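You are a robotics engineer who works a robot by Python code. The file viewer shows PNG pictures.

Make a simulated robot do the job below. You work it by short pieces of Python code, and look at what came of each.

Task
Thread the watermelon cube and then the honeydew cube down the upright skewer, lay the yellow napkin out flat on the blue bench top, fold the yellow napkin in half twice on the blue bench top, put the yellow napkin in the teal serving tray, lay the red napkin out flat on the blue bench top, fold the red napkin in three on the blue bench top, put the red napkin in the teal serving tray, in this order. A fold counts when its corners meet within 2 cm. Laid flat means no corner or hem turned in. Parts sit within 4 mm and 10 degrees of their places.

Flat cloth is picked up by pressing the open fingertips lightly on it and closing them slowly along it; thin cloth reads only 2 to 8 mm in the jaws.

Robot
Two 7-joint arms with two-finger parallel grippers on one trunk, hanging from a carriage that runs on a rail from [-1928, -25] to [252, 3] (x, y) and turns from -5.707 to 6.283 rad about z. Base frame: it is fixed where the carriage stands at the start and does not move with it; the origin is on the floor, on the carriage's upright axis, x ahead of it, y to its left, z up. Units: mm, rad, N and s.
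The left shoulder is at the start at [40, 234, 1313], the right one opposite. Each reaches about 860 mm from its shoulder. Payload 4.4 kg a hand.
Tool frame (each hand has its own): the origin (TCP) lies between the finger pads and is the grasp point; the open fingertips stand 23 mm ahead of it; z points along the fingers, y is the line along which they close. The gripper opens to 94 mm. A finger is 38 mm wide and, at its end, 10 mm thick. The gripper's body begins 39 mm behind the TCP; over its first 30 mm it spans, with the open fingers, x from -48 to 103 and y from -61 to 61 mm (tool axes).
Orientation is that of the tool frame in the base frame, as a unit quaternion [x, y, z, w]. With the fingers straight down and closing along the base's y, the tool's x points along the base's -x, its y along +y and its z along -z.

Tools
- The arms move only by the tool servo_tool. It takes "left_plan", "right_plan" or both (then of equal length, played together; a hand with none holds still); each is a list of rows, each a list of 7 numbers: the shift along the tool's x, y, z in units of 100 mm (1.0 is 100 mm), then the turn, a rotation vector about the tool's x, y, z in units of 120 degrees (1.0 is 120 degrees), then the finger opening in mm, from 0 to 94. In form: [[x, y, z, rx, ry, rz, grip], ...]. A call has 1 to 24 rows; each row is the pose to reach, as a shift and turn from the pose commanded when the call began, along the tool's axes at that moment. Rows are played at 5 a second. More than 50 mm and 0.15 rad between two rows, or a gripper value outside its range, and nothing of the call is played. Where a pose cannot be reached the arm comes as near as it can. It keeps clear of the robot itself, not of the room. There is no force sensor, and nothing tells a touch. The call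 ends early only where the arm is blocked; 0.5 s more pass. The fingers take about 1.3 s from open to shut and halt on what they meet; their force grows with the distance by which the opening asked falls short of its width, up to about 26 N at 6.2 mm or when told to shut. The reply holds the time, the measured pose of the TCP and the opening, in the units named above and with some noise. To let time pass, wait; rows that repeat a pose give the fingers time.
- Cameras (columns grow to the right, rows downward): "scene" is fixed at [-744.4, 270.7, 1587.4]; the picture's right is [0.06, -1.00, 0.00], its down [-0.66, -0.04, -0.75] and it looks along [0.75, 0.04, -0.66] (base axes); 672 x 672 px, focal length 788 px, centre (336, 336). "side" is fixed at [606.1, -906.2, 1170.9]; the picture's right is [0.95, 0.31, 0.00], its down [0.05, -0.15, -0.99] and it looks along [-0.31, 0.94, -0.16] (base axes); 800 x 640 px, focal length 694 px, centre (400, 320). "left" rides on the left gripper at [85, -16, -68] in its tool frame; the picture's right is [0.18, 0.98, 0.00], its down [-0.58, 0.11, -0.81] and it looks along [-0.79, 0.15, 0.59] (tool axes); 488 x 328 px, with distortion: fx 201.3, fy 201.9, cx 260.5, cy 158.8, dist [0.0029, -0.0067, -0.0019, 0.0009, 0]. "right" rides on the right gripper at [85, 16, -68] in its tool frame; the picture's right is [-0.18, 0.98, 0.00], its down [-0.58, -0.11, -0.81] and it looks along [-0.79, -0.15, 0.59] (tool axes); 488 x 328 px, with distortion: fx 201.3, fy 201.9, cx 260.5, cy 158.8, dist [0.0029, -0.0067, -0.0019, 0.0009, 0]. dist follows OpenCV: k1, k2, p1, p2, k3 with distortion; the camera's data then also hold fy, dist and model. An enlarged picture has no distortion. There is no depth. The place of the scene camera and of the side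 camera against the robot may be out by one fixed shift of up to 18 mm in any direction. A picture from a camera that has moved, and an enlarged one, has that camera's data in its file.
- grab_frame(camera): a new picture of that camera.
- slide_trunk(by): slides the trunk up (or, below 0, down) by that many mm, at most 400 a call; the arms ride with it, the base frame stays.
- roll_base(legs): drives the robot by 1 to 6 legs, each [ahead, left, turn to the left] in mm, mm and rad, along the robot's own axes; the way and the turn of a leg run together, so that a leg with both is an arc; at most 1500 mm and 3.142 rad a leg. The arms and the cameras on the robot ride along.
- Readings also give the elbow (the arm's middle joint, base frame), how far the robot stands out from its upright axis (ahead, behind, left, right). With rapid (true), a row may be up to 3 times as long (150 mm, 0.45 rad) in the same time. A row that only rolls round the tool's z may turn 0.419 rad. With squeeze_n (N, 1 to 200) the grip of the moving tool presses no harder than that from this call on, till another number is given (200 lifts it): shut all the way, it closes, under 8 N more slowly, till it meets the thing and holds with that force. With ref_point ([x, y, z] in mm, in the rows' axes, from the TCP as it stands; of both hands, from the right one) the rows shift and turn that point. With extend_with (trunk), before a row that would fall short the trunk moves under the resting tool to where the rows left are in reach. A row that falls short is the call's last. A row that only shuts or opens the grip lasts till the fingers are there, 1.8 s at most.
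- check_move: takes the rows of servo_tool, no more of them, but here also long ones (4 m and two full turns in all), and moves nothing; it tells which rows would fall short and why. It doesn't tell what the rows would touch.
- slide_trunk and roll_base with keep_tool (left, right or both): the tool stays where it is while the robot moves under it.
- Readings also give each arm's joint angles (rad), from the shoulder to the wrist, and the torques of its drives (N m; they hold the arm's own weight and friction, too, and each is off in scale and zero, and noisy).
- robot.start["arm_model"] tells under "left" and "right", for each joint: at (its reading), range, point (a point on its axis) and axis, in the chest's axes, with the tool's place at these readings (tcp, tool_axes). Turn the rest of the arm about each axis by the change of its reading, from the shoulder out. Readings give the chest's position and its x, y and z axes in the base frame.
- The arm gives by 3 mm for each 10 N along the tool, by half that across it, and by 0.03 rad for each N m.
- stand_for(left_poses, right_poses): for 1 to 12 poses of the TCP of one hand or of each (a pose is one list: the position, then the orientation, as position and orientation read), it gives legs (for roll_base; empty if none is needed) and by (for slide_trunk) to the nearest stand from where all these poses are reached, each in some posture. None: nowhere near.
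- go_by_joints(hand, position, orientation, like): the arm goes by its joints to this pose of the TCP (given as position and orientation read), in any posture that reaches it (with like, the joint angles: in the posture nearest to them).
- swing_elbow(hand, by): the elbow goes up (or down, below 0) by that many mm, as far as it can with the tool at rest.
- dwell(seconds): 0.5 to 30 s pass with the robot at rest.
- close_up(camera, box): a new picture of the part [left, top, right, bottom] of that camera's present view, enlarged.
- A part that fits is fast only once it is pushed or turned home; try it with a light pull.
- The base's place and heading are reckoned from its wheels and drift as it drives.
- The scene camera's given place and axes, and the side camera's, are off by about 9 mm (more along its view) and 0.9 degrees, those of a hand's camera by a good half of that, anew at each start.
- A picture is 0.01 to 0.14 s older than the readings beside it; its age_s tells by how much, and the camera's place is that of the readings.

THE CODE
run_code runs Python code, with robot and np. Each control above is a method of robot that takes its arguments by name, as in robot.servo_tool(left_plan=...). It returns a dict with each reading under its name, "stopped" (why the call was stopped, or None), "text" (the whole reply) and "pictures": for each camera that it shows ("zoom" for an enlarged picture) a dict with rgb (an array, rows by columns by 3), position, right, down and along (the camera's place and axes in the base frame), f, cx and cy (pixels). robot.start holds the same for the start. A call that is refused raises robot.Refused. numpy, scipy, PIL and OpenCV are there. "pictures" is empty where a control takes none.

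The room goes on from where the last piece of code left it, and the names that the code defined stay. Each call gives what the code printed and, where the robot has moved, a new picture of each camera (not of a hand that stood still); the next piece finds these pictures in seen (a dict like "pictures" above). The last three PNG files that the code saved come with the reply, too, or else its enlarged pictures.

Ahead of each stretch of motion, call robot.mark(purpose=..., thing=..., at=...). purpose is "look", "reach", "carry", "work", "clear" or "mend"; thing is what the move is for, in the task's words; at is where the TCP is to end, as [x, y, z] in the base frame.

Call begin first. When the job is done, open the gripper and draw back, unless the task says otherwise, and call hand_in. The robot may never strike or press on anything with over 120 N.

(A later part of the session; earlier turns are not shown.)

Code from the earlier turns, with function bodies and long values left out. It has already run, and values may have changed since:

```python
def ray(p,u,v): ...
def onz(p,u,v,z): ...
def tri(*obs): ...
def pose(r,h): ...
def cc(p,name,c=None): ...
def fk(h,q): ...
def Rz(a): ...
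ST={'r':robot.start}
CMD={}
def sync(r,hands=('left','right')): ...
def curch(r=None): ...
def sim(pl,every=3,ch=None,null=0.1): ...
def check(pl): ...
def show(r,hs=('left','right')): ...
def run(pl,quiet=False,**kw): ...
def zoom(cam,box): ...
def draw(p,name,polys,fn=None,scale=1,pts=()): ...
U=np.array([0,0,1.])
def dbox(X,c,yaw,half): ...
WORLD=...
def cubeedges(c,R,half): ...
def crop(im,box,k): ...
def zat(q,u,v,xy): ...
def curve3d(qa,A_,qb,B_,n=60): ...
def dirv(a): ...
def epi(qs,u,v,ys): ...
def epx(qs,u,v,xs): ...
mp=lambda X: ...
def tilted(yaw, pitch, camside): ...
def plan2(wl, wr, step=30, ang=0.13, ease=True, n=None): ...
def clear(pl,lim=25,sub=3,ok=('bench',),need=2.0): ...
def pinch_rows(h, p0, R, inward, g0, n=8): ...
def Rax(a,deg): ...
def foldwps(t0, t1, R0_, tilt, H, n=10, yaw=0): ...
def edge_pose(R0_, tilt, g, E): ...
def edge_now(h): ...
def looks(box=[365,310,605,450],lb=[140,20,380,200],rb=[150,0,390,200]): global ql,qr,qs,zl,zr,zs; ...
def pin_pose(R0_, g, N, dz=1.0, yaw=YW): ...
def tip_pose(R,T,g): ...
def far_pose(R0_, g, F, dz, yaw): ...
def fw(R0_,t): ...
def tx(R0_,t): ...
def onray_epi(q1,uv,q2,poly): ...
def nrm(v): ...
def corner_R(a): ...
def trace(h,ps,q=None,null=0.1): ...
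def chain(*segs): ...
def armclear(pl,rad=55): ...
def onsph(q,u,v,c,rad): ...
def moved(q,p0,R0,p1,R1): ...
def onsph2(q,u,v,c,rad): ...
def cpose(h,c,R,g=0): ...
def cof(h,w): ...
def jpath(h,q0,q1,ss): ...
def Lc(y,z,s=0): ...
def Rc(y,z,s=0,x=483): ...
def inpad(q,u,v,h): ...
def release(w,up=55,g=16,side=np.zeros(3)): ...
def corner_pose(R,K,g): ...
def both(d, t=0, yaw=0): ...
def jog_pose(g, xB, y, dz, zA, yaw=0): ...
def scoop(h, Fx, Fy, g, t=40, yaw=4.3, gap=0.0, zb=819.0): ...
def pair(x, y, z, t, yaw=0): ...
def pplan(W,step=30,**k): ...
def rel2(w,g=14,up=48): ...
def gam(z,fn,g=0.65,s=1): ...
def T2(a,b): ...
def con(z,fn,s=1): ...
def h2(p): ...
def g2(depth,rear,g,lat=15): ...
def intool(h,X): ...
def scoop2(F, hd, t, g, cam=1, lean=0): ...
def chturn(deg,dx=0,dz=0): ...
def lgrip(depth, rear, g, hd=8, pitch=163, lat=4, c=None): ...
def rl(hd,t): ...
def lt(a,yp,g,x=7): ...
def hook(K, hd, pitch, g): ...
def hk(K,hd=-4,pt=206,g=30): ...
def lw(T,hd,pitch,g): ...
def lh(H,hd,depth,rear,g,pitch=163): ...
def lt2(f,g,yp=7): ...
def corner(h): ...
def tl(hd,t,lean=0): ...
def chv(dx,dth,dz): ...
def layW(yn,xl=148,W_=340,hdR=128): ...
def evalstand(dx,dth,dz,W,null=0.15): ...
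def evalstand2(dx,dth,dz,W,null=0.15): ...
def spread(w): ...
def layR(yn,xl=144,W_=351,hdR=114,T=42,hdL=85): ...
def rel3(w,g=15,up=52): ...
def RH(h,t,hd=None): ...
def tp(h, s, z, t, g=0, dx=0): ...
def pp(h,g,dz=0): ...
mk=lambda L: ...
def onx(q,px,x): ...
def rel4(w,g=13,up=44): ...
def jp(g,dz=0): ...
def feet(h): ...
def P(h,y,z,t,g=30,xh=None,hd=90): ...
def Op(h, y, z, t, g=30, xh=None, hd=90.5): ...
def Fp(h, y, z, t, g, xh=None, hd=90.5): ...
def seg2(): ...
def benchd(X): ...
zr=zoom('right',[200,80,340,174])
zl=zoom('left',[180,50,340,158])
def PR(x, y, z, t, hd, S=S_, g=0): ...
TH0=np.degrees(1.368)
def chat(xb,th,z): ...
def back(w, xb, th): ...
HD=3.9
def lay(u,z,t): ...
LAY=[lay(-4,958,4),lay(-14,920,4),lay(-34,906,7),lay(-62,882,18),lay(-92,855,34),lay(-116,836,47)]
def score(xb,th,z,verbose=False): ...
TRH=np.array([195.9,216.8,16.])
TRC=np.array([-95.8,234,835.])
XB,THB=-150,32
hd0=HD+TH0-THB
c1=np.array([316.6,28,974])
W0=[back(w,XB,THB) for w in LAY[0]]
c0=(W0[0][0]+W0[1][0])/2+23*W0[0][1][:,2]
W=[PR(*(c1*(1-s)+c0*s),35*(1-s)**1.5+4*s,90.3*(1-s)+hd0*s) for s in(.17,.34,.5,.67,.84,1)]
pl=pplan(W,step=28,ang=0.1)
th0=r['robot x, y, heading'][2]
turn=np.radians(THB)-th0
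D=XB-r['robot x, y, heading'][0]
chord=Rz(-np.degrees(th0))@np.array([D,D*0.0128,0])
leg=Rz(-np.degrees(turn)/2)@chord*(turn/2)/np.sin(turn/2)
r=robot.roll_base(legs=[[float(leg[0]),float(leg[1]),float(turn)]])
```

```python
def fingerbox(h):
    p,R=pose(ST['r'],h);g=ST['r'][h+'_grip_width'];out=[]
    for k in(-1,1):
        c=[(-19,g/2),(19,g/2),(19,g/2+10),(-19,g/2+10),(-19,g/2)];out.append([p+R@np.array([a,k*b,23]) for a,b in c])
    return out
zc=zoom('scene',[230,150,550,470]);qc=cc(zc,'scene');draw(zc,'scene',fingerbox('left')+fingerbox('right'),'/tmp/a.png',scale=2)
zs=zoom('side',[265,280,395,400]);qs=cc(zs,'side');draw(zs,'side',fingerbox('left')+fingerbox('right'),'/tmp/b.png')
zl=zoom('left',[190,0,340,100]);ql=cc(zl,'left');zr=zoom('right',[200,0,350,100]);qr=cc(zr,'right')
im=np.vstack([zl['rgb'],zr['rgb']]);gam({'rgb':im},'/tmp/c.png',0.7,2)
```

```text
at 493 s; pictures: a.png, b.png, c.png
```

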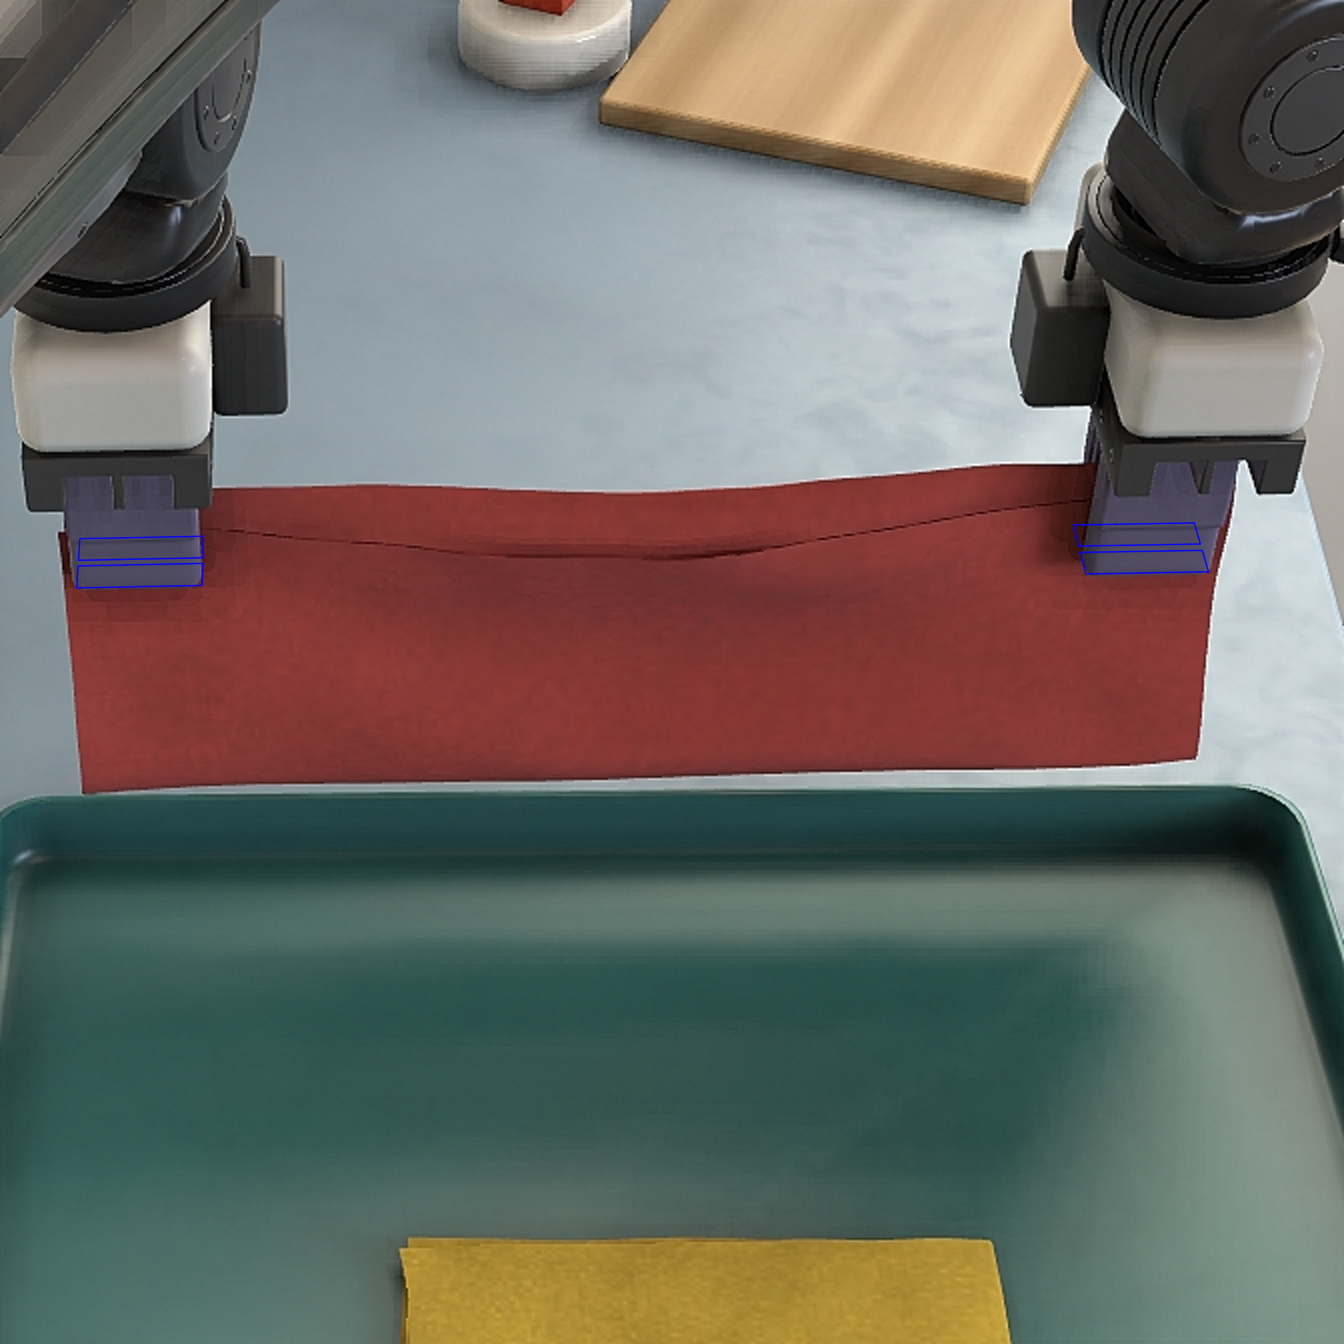

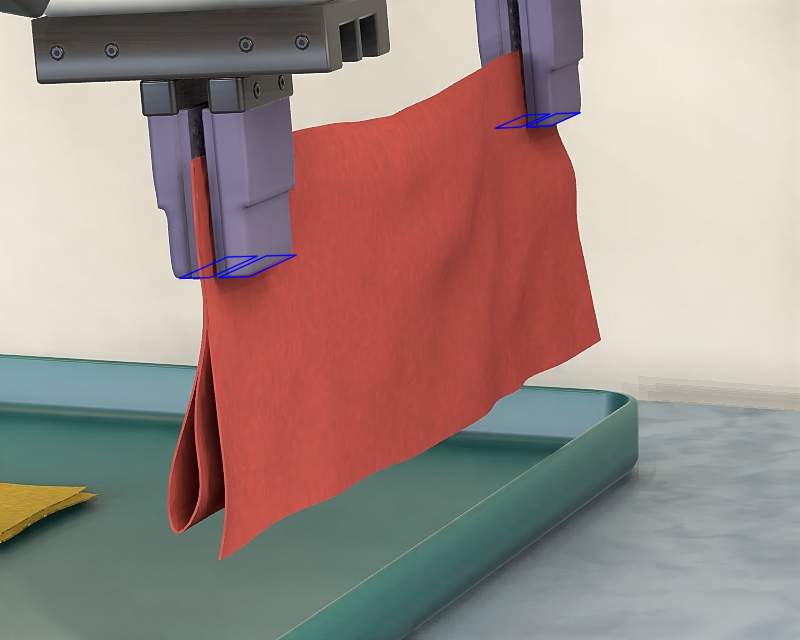

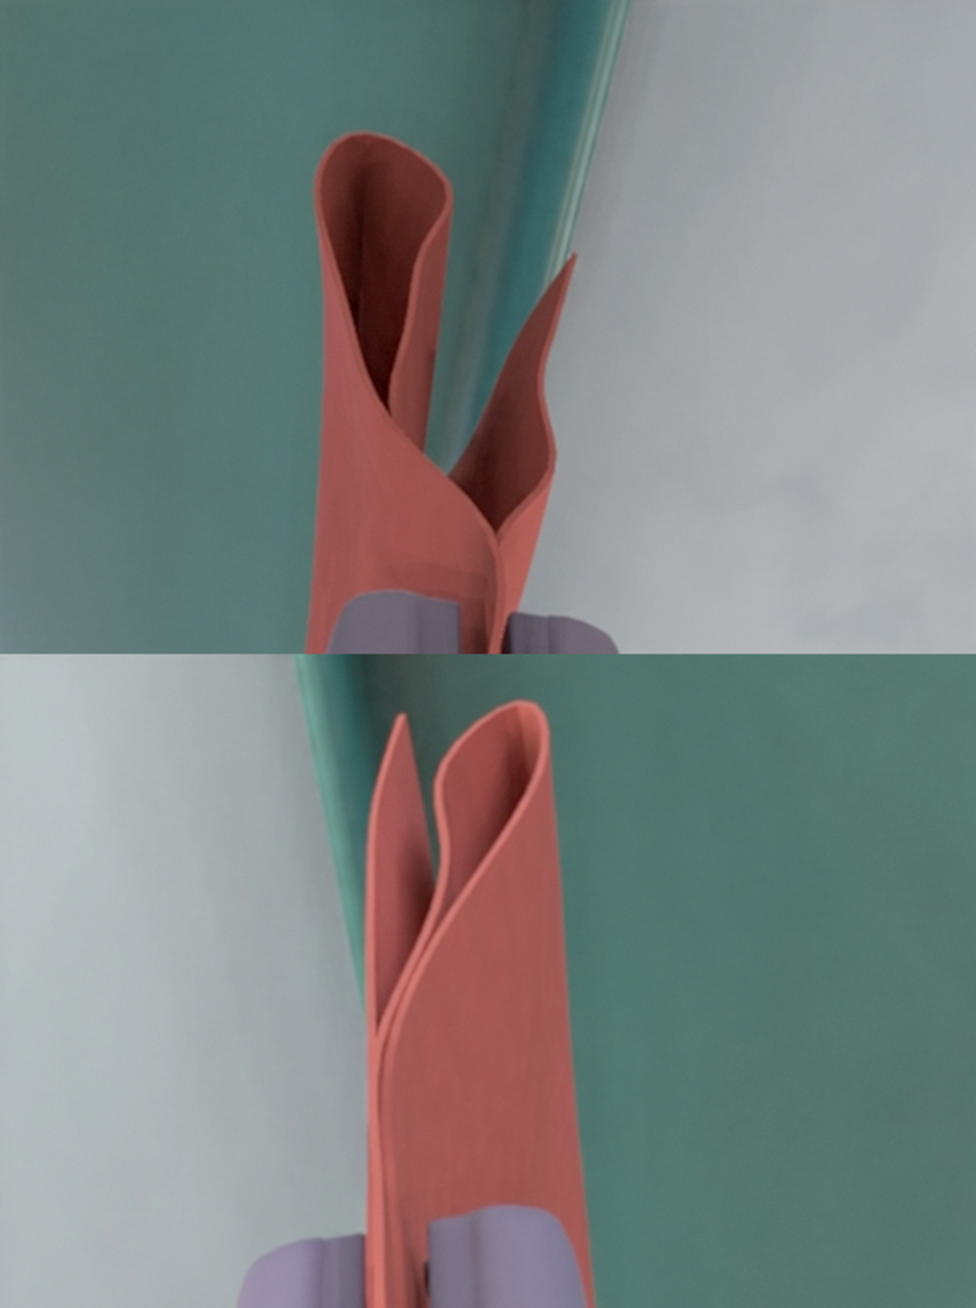

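```python
cwx=lambda y:104.1-(y-52.4)*0.0545
for nm,X in [('L top',tri((ql,*h2((575,254))),(qs,601,340))),('R top',tri((qr,*h2((402,60))),(qs,221,560))),('R loop',tri((qr,*h2((522,47))),(qs,179,533))),('L loop',tri((ql,*h2((355,133))),(qc,*h2((83,792)))))]:
    print(nm,X,'to wall',round(cwx(X[0][1])-X[0][0],1))
for h in('left','right'):
    p,R=pose(ST['r'],h);T=p+23*R[:,2];print(h,T,round(cwx(T[1])-T[0],1))
print(onz(ql,*h2((628,0)),850),onz(ql,*h2((560,230)),850),onz(qr,*h2((297,0)),850),onz(qr,*h2((355,330)),850))
pL=cc(seen['left'],'left');pR=cc(seen['right'],'right');print('yellow',onz(pL,114,74,827),onz(pL,146,160,827),onz(pR,437,50,827),onz(pR,383,155,827))
```

```text
L top (array([ 84. , 417.2, 878.7]), array([0.1, 0.1])) to wall 0.3
R top (array([ 95.2,  72.1, 875.2]), array([0.1, 0.1])) to wall 7.8
R loop (array([ 81.9,  69.8, 883. ]), array([0.2, 0.2])) to wall 21.2
L loop (array([ 52.6, 424.7, 881.8]), array([0.5, 0.5])) to wall 31.2
left [ 64.2 401.9 967.1] 20.9
right [ 91.7  94.  962.5] 10.1
[ 87.9 438.1 850. ] [ 88.2 408.8 850. ] [110.1  72.6 850. ] [108.3 113.6 850. ]
yellow [-82.9 313.7 827. ] [-77.1 134.6 827. ] [-77.2 139.1 827. ] [-89.4 320.6 827. ]
at 493 s; pictures: none, as the robot has not moved
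```

```python
HD=3.6;uu=Rz(HD)@np.array([1.,0,0]);CW=np.array([93.3,243,0.])
A_=[lay(-16,948,2),lay(-18,925,0),lay(-24,912,0),lay(-38,905,1),lay(-54,897,5),lay(-68,887,12)]
B_=[lay(-90,869,25),lay(-108,851,37),lay(-121,839,45)]
pl=pplan(A_,step=13,ang=0.1)
allp=chain(lambda:pl,lambda:pplan(B_+[lay(-127,835,47)],step=12),lambda:{'left':rel4((*CMD['left'],0),up=55),'right':rel4((*CMD['right'],0),up=55)})
clear(allp,lim=40,ok=('bench','tray'));armclear(allp,72);print(len(pl['left']));check(pl)
r=run(pl)
zs=zoom('side',[235,300,385,420]);qs=cc(zs,'side');gam(zs,'/tmp/a.png',0.8)
zl=zoom('left',[190,0,370,120]);ql=cc(zl,'left');zr=zoom('right',[170,0,350,120]);qr=cc(zr,'right');gam(zl,'/tmp/b.png',0.7,2);gam(zr,'/tmp/c.png',0.7,2)
```

```text
left clearances {'tray': (2.5, 23), 'bench': (6.5, 23)}
right clearances {'tray': (2.5, 23), 'bench': (6.5, 23)}
left margin 0.63 err 0.0 dq 0.12 end [-0.44  0.74 -0.52  1.65 -0.06 -0.09 -1.06] forearm {'tray': (38, 20)}
right margin 0.31 err 0.0 dq 0.09 end [-0.14  0.03 -1.5   1.32 -0.85 -1.7   0.54] forearm {'tray': (38, 20)}
11
every row is in reach
left [ 10.8 394.7 911.6] dev [-0.1  1.1  2.1] 0.002 grip 2.6 q [ 0.14  0.72 -0.92  1.68  0.5  -1.01 -1.26] elb [-316.0, 438.8, 1209.1]
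right [ 29.9  84.5 909.5] dev [-0.5  1.3  0. ] 0.003 grip 3.1 q [ 0.23  0.32 -1.5   1.72  0.06 -1.51  0.42] elb [130.6, -208.0, 1147.1]
t 496.0 chest [-150.0, -2.5, 1500.1] stopped None
at 496 s; pictures: scene, right, left, side, a.png, b.png, c.png
```

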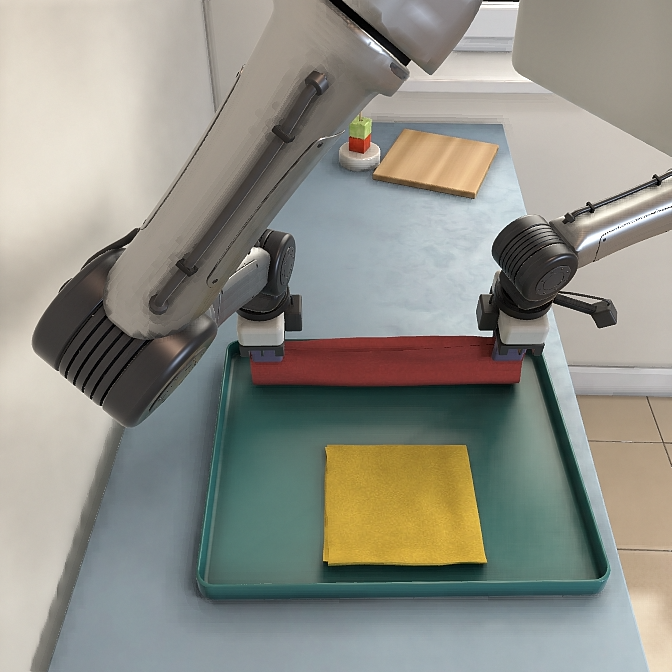

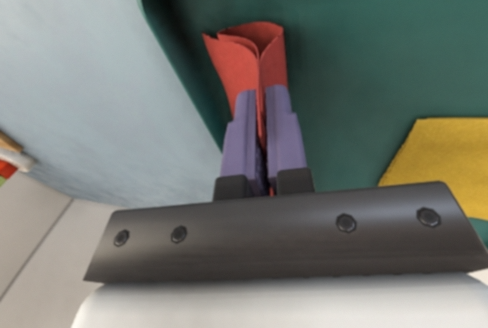

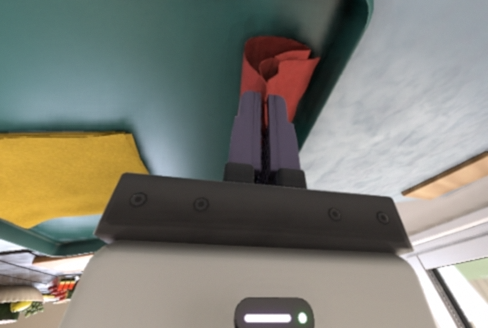

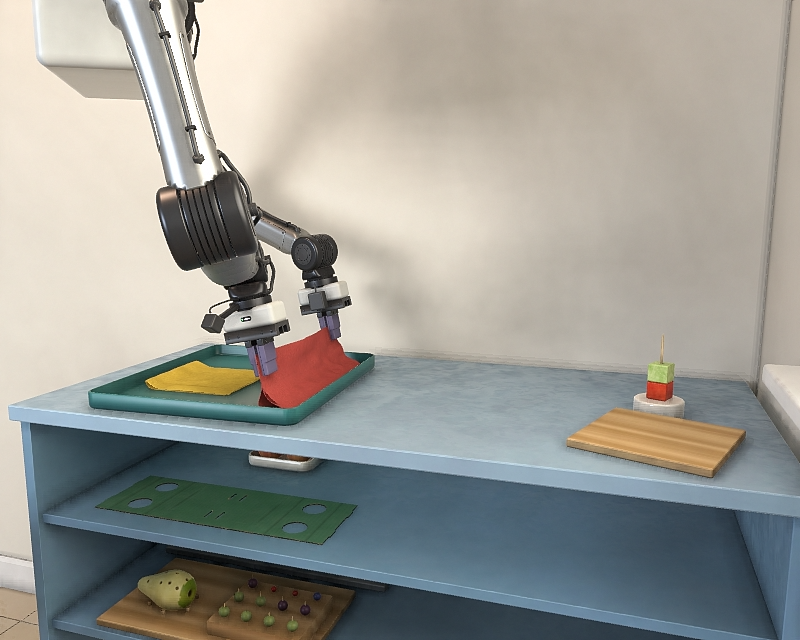

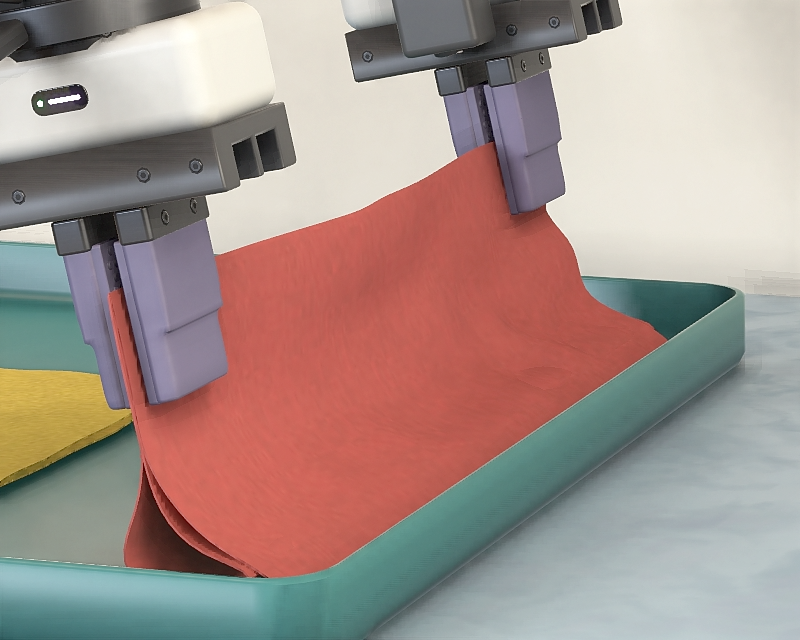

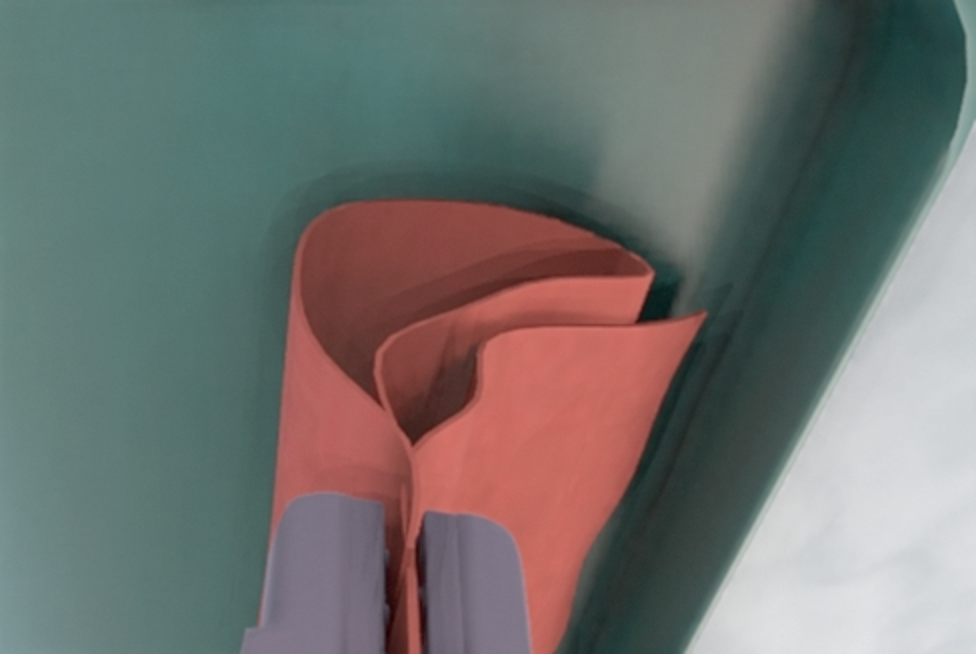

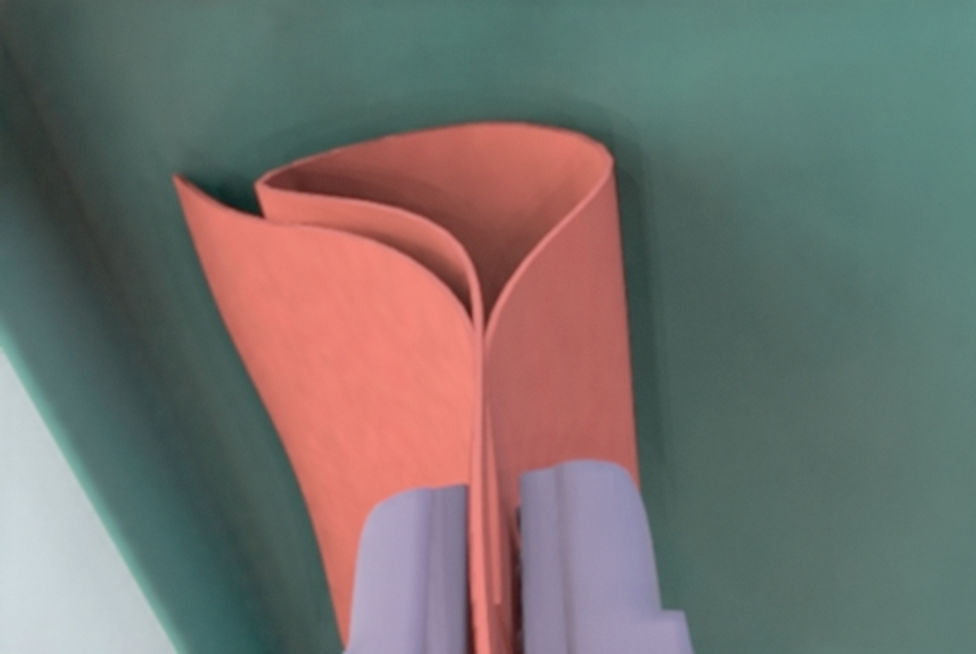

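```python
def onl(q,px,h,off):
    p,R=pose(ST['r'],h);o,d=ray(q,*h2(px));t=(off-R[:,0]@(o-p))/(R[:,0]@d);return o+t*d
def prof(q,C_,h,off,nm):
    P_=np.array([onl(q,c,h,o) for c,o in zip(C_,np.linspace(22.5,off,len(C_)))]);p,R=pose(ST['r'],h);T=p+23*R[:,2]+22.5*R[:,0];P_=np.vstack([T,P_])
    print(nm,[(round(float((x-CW)@uu)),round(float(x[2]))) for x in P_],'len',np.linalg.norm(np.diff(P_,axis=0),axis=1).sum().round(1))
prof(qr,[(495,315),(530,255),(590,200),(612,165),(570,132),(480,122),(400,132),(330,152),(258,185)],'right',22.5,'R bottom')
prof(qr,[(480,300),(455,245),(400,210),(320,195),(258,185)],'right',22.5,'R middle')
prof(qr,[(470,320),(420,265),(350,235),(260,218),(176,177)],'right',20,'R top')
prof(ql,[(385,410),(330,350),(300,280),(310,225),(380,200),(490,207),(560,222),(610,243),(652,272)],'left',22.5,'L bottom')
prof(ql,[(385,410),(378,360),(430,320),(520,283),(590,277),(652,272)],'left',22.5,'L middle')
prof(ql,[(465,410),(482,345),(540,328),(640,323),(706,312)],'left',16,'L top')
```

```text
R bottom [(-68, 887), (-66, 869), (-67, 858), (-72, 847), (-73, 839), (-67, 829), (-54, 822), (-44, 822), (-35, 825), (-27, 832)] len 105.8
R middle [(-68, 887), (-64, 866), (-58, 854), (-49, 844), (-37, 837), (-27, 832)] len 73.0
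R top [(-68, 887), (-63, 870), (-55, 856), (-43, 846), (-29, 837), (-9, 820)] len 92.4
L bottom [(-68, 889), (-69, 874), (-73, 863), (-74, 848), (-70, 833), (-59, 824), (-43, 823), (-33, 826), (-27, 831), (-23, 838)] len 114.1
L middle [(-68, 889), (-69, 874), (-68, 864), (-59, 855), (-44, 844), (-33, 841), (-23, 838)] len 78.4
L top [(-68, 889), (-59, 873), (-52, 857), (-42, 849), (-24, 842), (-10, 835)] len 84.5
at 496 s; pictures: none, as the robot has not moved
```

```python
M_=[lay(-56,906,7),lay(-36,935,2),lay(-5,950,0),lay(26,946,0),lay(33,928,0),lay(26,914,2),lay(4,909,9),lay(-20,898,19),lay(-40,885,28)]
pl=pplan(M_,step=17,ang=0.1);clear(pl,lim=45,ok=());armclear(pl,72);print(len(pl['left']))
robot.mark(purpose='mend',thing='red napkin (draw it in over the tray rim to even its plies)',at=pl['left'][-1][0].tolist())
r=run(pl)
zs=zoom('side',[235,300,385,420]);qs=cc(zs,'side');gam(zs,'/tmp/a.png',0.8)
zl=zoom('left',[190,0,370,120]);ql=cc(zl,'left');zr=zoom('right',[170,0,350,120]);qr=cc(zr,'right');gam(zl,'/tmp/b.png',0.7,2);gam(zr,'/tmp/c.png',0.7,2)
```

```text
left clearances {'tray': (36.0, 17)}
right clearances {'tray': (30.5, 17)}
left margin 0.6 err 0.0 dq 0.13 end [ 0.11  0.73 -0.95  1.64  0.34 -0.68 -1.15] forearm {}
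right margin 0.41 err 0.0 dq 0.12 end [ 0.24  0.29 -1.57  1.65 -0.19 -1.6   0.5 ] forearm {}
17
left [ 32.9 395.1 906.4] dev [0.1 0.1 1.1] 0.008 grip 2.6 q [ 0.07  0.7  -0.87  1.64  0.36 -0.7  -1.23] elb [-327.3, 427.4, 1203.0]
right [ 52.4  84.7 906.1] dev [0.  0.1 0.8] 0.004 grip 3.1 q [ 0.23  0.29 -1.55  1.65 -0.2  -1.6   0.49] elb [124.3, -196.9, 1144.9]
t 500.2 chest [-149.7, -2.5, 1500.2] stopped None
at 501 s; pictures: scene, right, left, side, a.png, b.png, c.png
```

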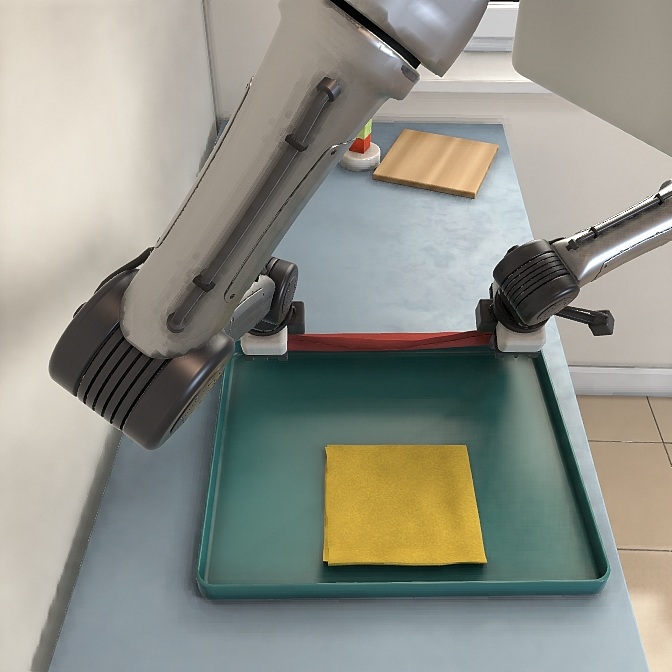

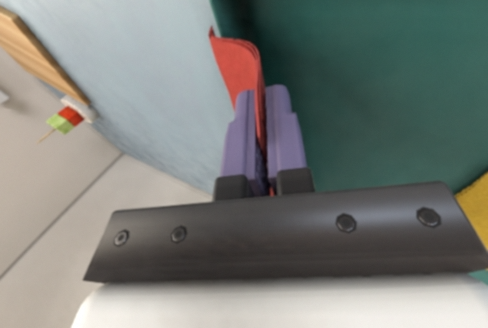

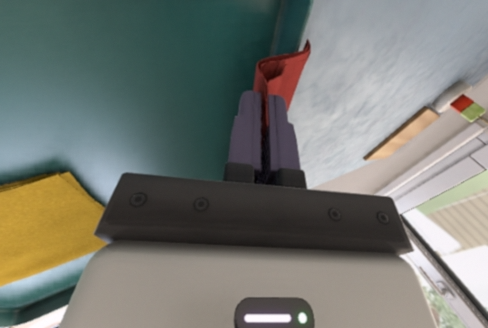

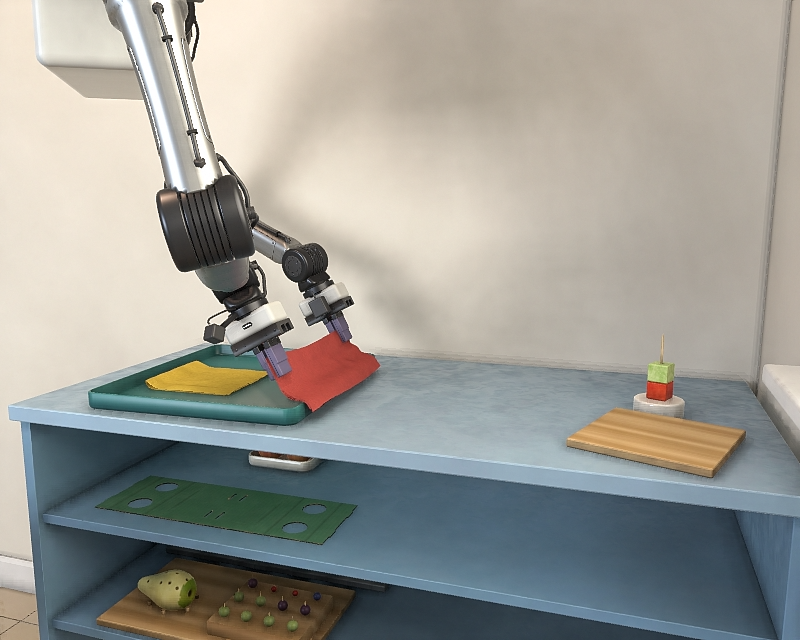

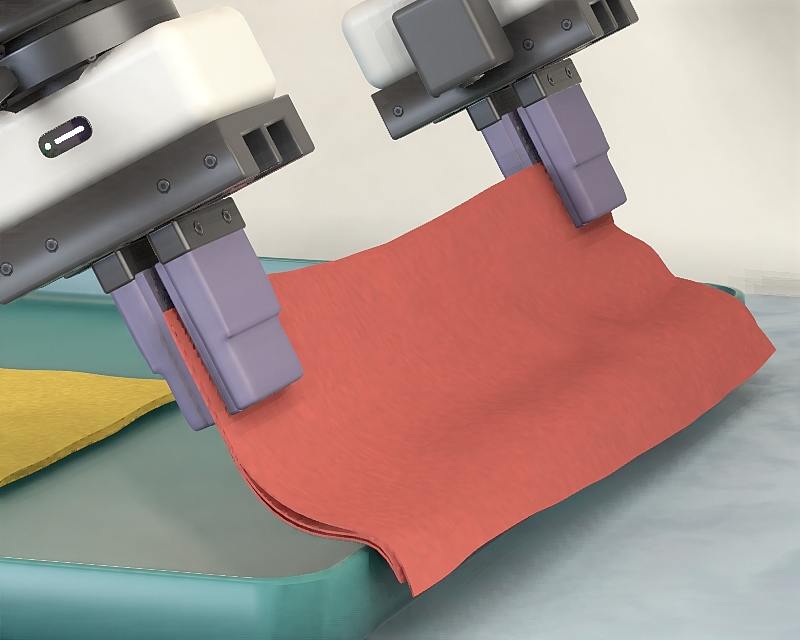

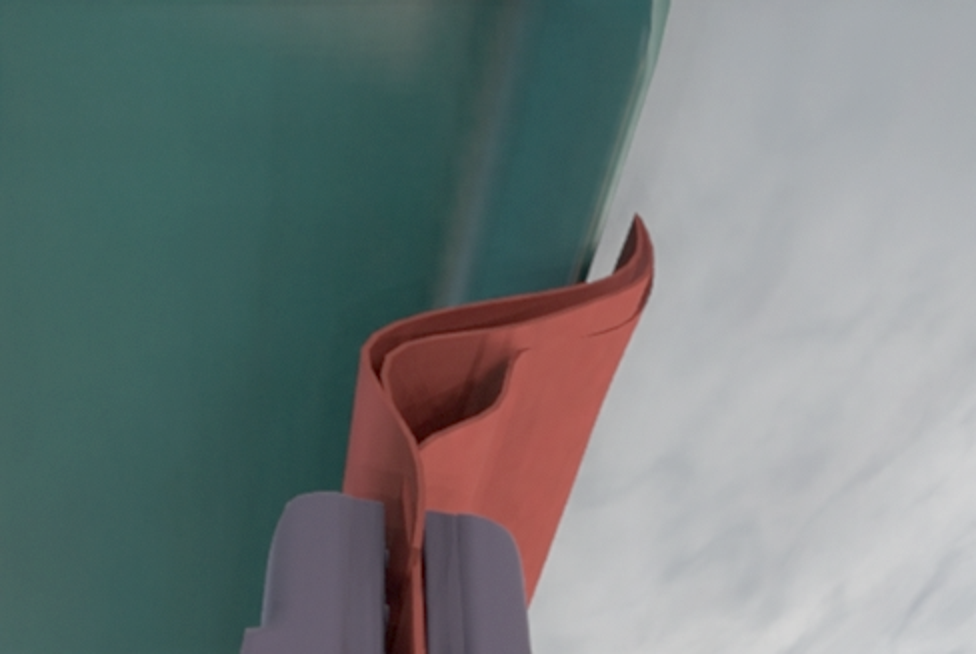

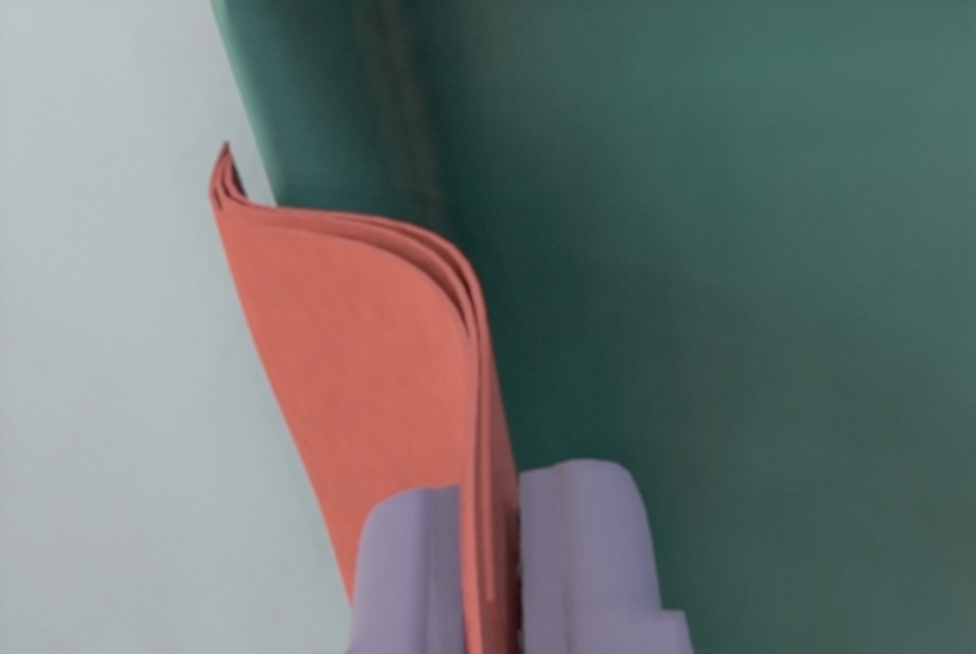

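```python
B_=[lay(-58,871,35),lay(-76,857,41),lay(-94,845,45),lay(-106,838,47),lay(-115,835,48)]
pl=pplan(B_,step=11,ang=0.08);clear(pl,lim=45,ok=('tray',));armclear(pl,72);print(len(pl['left']))
robot.mark(purpose='carry',thing='red napkin (into the teal serving tray)',at=pl['left'][-1][0].tolist())
r=run(pl)
zs=zoom('side',[205,310,385,430]);qs=cc(zs,'side');gam(zs,'/tmp/a.png',0.8)
zl=zoom('left',[200,20,380,140]);ql=cc(zl,'left');zr=zoom('right',[140,10,320,130]);qr=cc(zr,'right');gam(zl,'/tmp/b.png',0.7,2);gam(zr,'/tmp/c.png',0.7,2)
```

```text
left clearances {'tray': (4.6, 11), 'bench': (8.6, 11)}
right clearances {'tray': (4.6, 11), 'bench': (8.6, 11)}
left margin 0.88 err 0.0 dq 0.08 end [-0.25  0.63 -0.63  1.43  0.04 -0.04 -1.18] forearm {'tray': (36, 10)}
right margin 0.39 err 0.0 dq 0.07 end [-0.03  0.04 -1.51  1.18 -0.76 -1.59  0.63] forearm {'tray': (36, 10)}
11
left [-48.8 389.7 850.9] dev [-0.5 -0.2  0.5] 0.002 grip 2.7 q [-0.25  0.63 -0.63  1.43  0.05 -0.04 -1.19] elb [-399.9, 360.1, 1191.5]
right [-28.7  78.7 850.4] dev [ 0.1 -0.8  0. ] 0.005 grip 3.1 q [ 0.09  0.04 -1.72  1.18 -0.56 -1.68  0.74] elb [26.4, -147.3, 1125.3]
t 503.3 chest [-149.9, -2.4, 1499.8] stopped None
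at 503 s; pictures: scene, right, left, side, a.png, b.png, c.png
```

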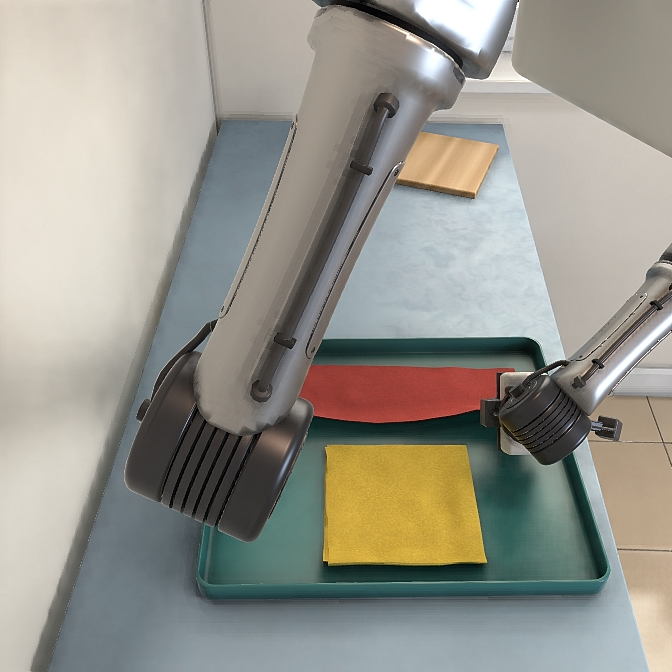

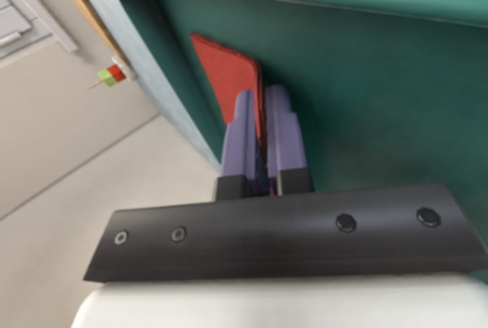

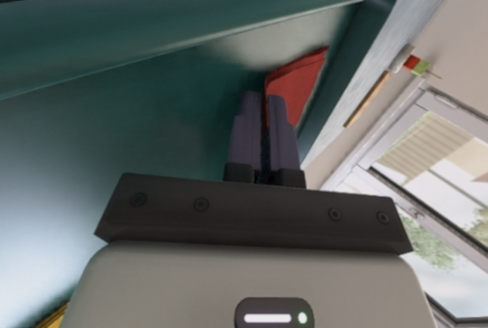

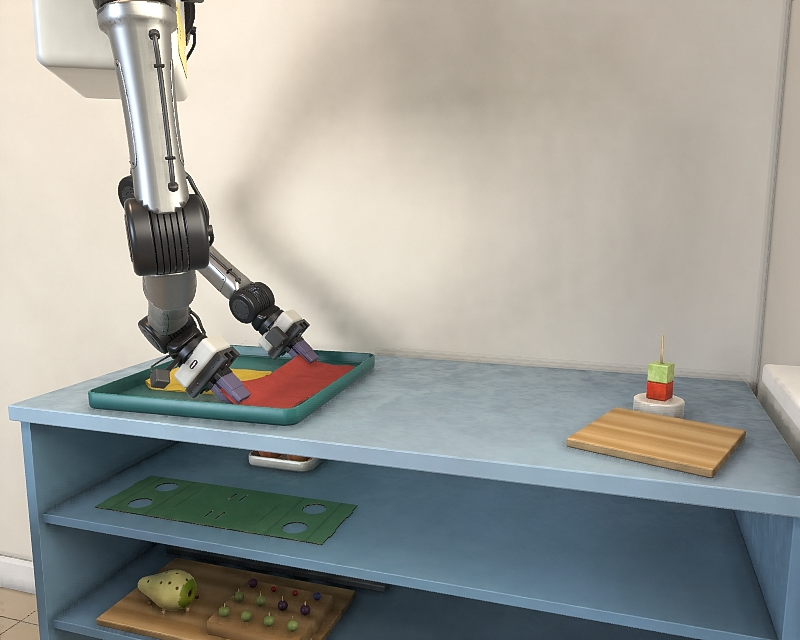

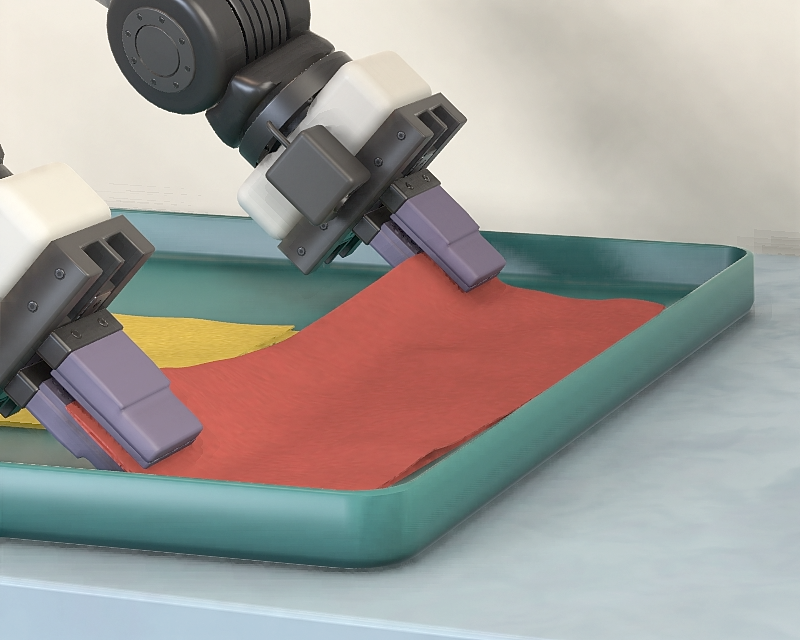

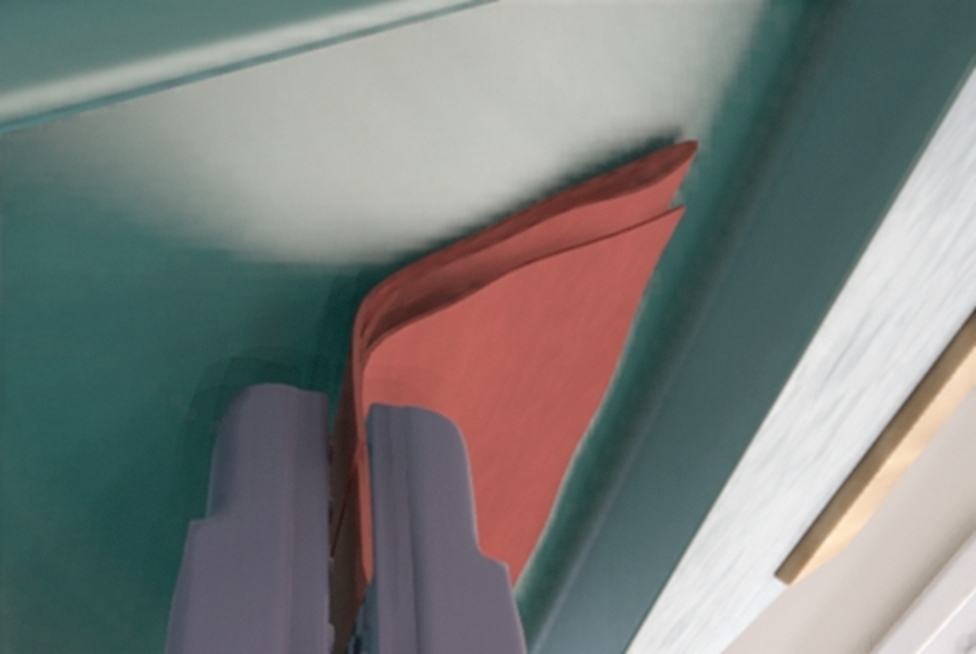

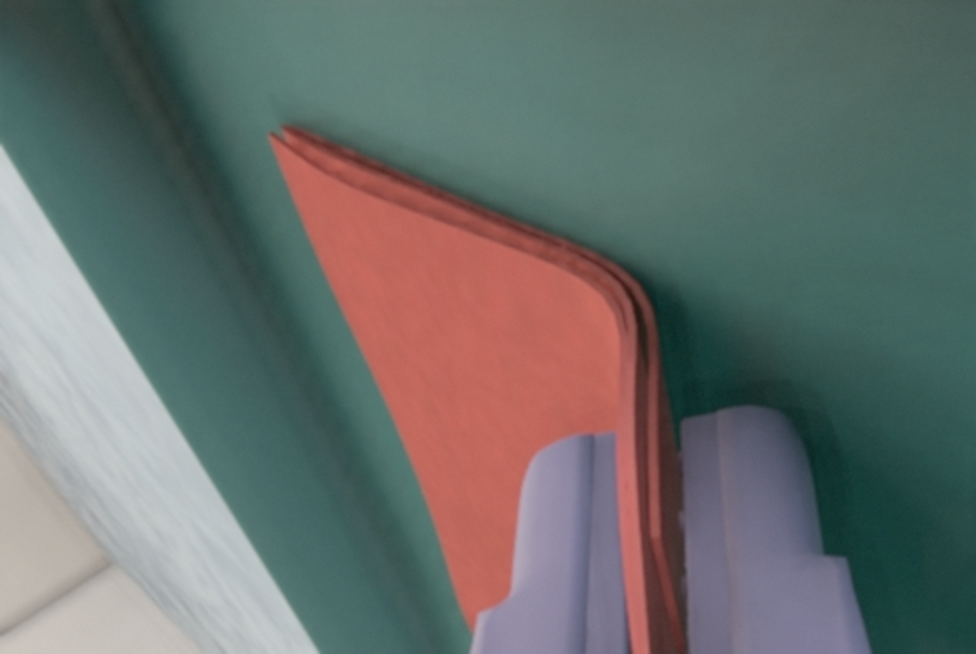

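```python
print('R crease',onz(qr,*h2((284,127)),825),'far',onz(qr,*h2((270,133)),826.3),'L crease',onz(ql,*h2((697,142)),825.5),'far',onz(ql,*h2((685,207)),828))
def rel5(w,g=13):
    p,R,_=w;z=R[:,2];e=R[:,1]*np.sign(R[2,1])
    return [(p+e*1.5,R,8),(p+e*3.5,R,g),(p-7*z+e*2,R,g+3),(p-17*z,R,g+6),(p-29*z-e*1,R,g+8),(p-41*z,R,g+10),(p-52*z+U*6,R,g+12)]
pl={h:rel5((*CMD[h],0)) for h in CMD};clear(pl,lim=45,ok=('tray',));armclear(pl,72)
robot.mark(purpose='clear',thing='red napkin',at=pl['left'][-1][0].tolist())
r=run(pl)
zs=zoom('side',[185,310,385,430]);qs=cc(zs,'side');gam(zs,'/tmp/a.png',0.8)
zl=zoom('left',[200,0,350,100]);ql=cc(zl,'left');zr=zoom('right',[175,0,325,100]);qr=cc(zr,'right');gam(zl,'/tmp/b.png',0.7,2);gam(zr,'/tmp/c.png',0.7,2)
```

```text
R crease [ 73.6  63.5 825. ] far [ 75.8  64.2 826.3] L crease [ 57.2 418.6 825.5] far [ 57.5 410.  828. ]
left clearances {'bench': (6.3, 2), 'tray': (2.3, 2)}
right clearances {'bench': (6.3, 2), 'tray': (2.3, 2)}
left margin 0.74 err 0.0 dq 0.06 end [-0.41  0.71 -0.53  1.63  0.04 -0.09 -1.17] forearm {'tray': (37, 0)}
right margin 0.28 err 0.0 dq 0.05 end [-0.07  0.05 -1.56  1.32 -0.79 -1.73  0.57] forearm {'tray': (37, 0)}
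left [-86.9 386.6 892.1] dev [-0.  -0.9  0.9] 0.002 grip 28.0 q [-0.41  0.71 -0.53  1.63  0.04 -0.09 -1.18] elb [-449.0, 359.6, 1222.4]
right [-68.2  75.1 892.3] dev [-0.9 -2.   1.1] 0.006 grip 27.7 q [ 0.06  0.04 -1.76  1.32 -0.58 -1.83  0.69] elb [16.2, -153.9, 1127.4]
t 505.5 chest [-149.8, -2.5, 1500.0] stopped None
at 506 s; pictures: scene, right, left, side, a.png, b.png, c.png
```

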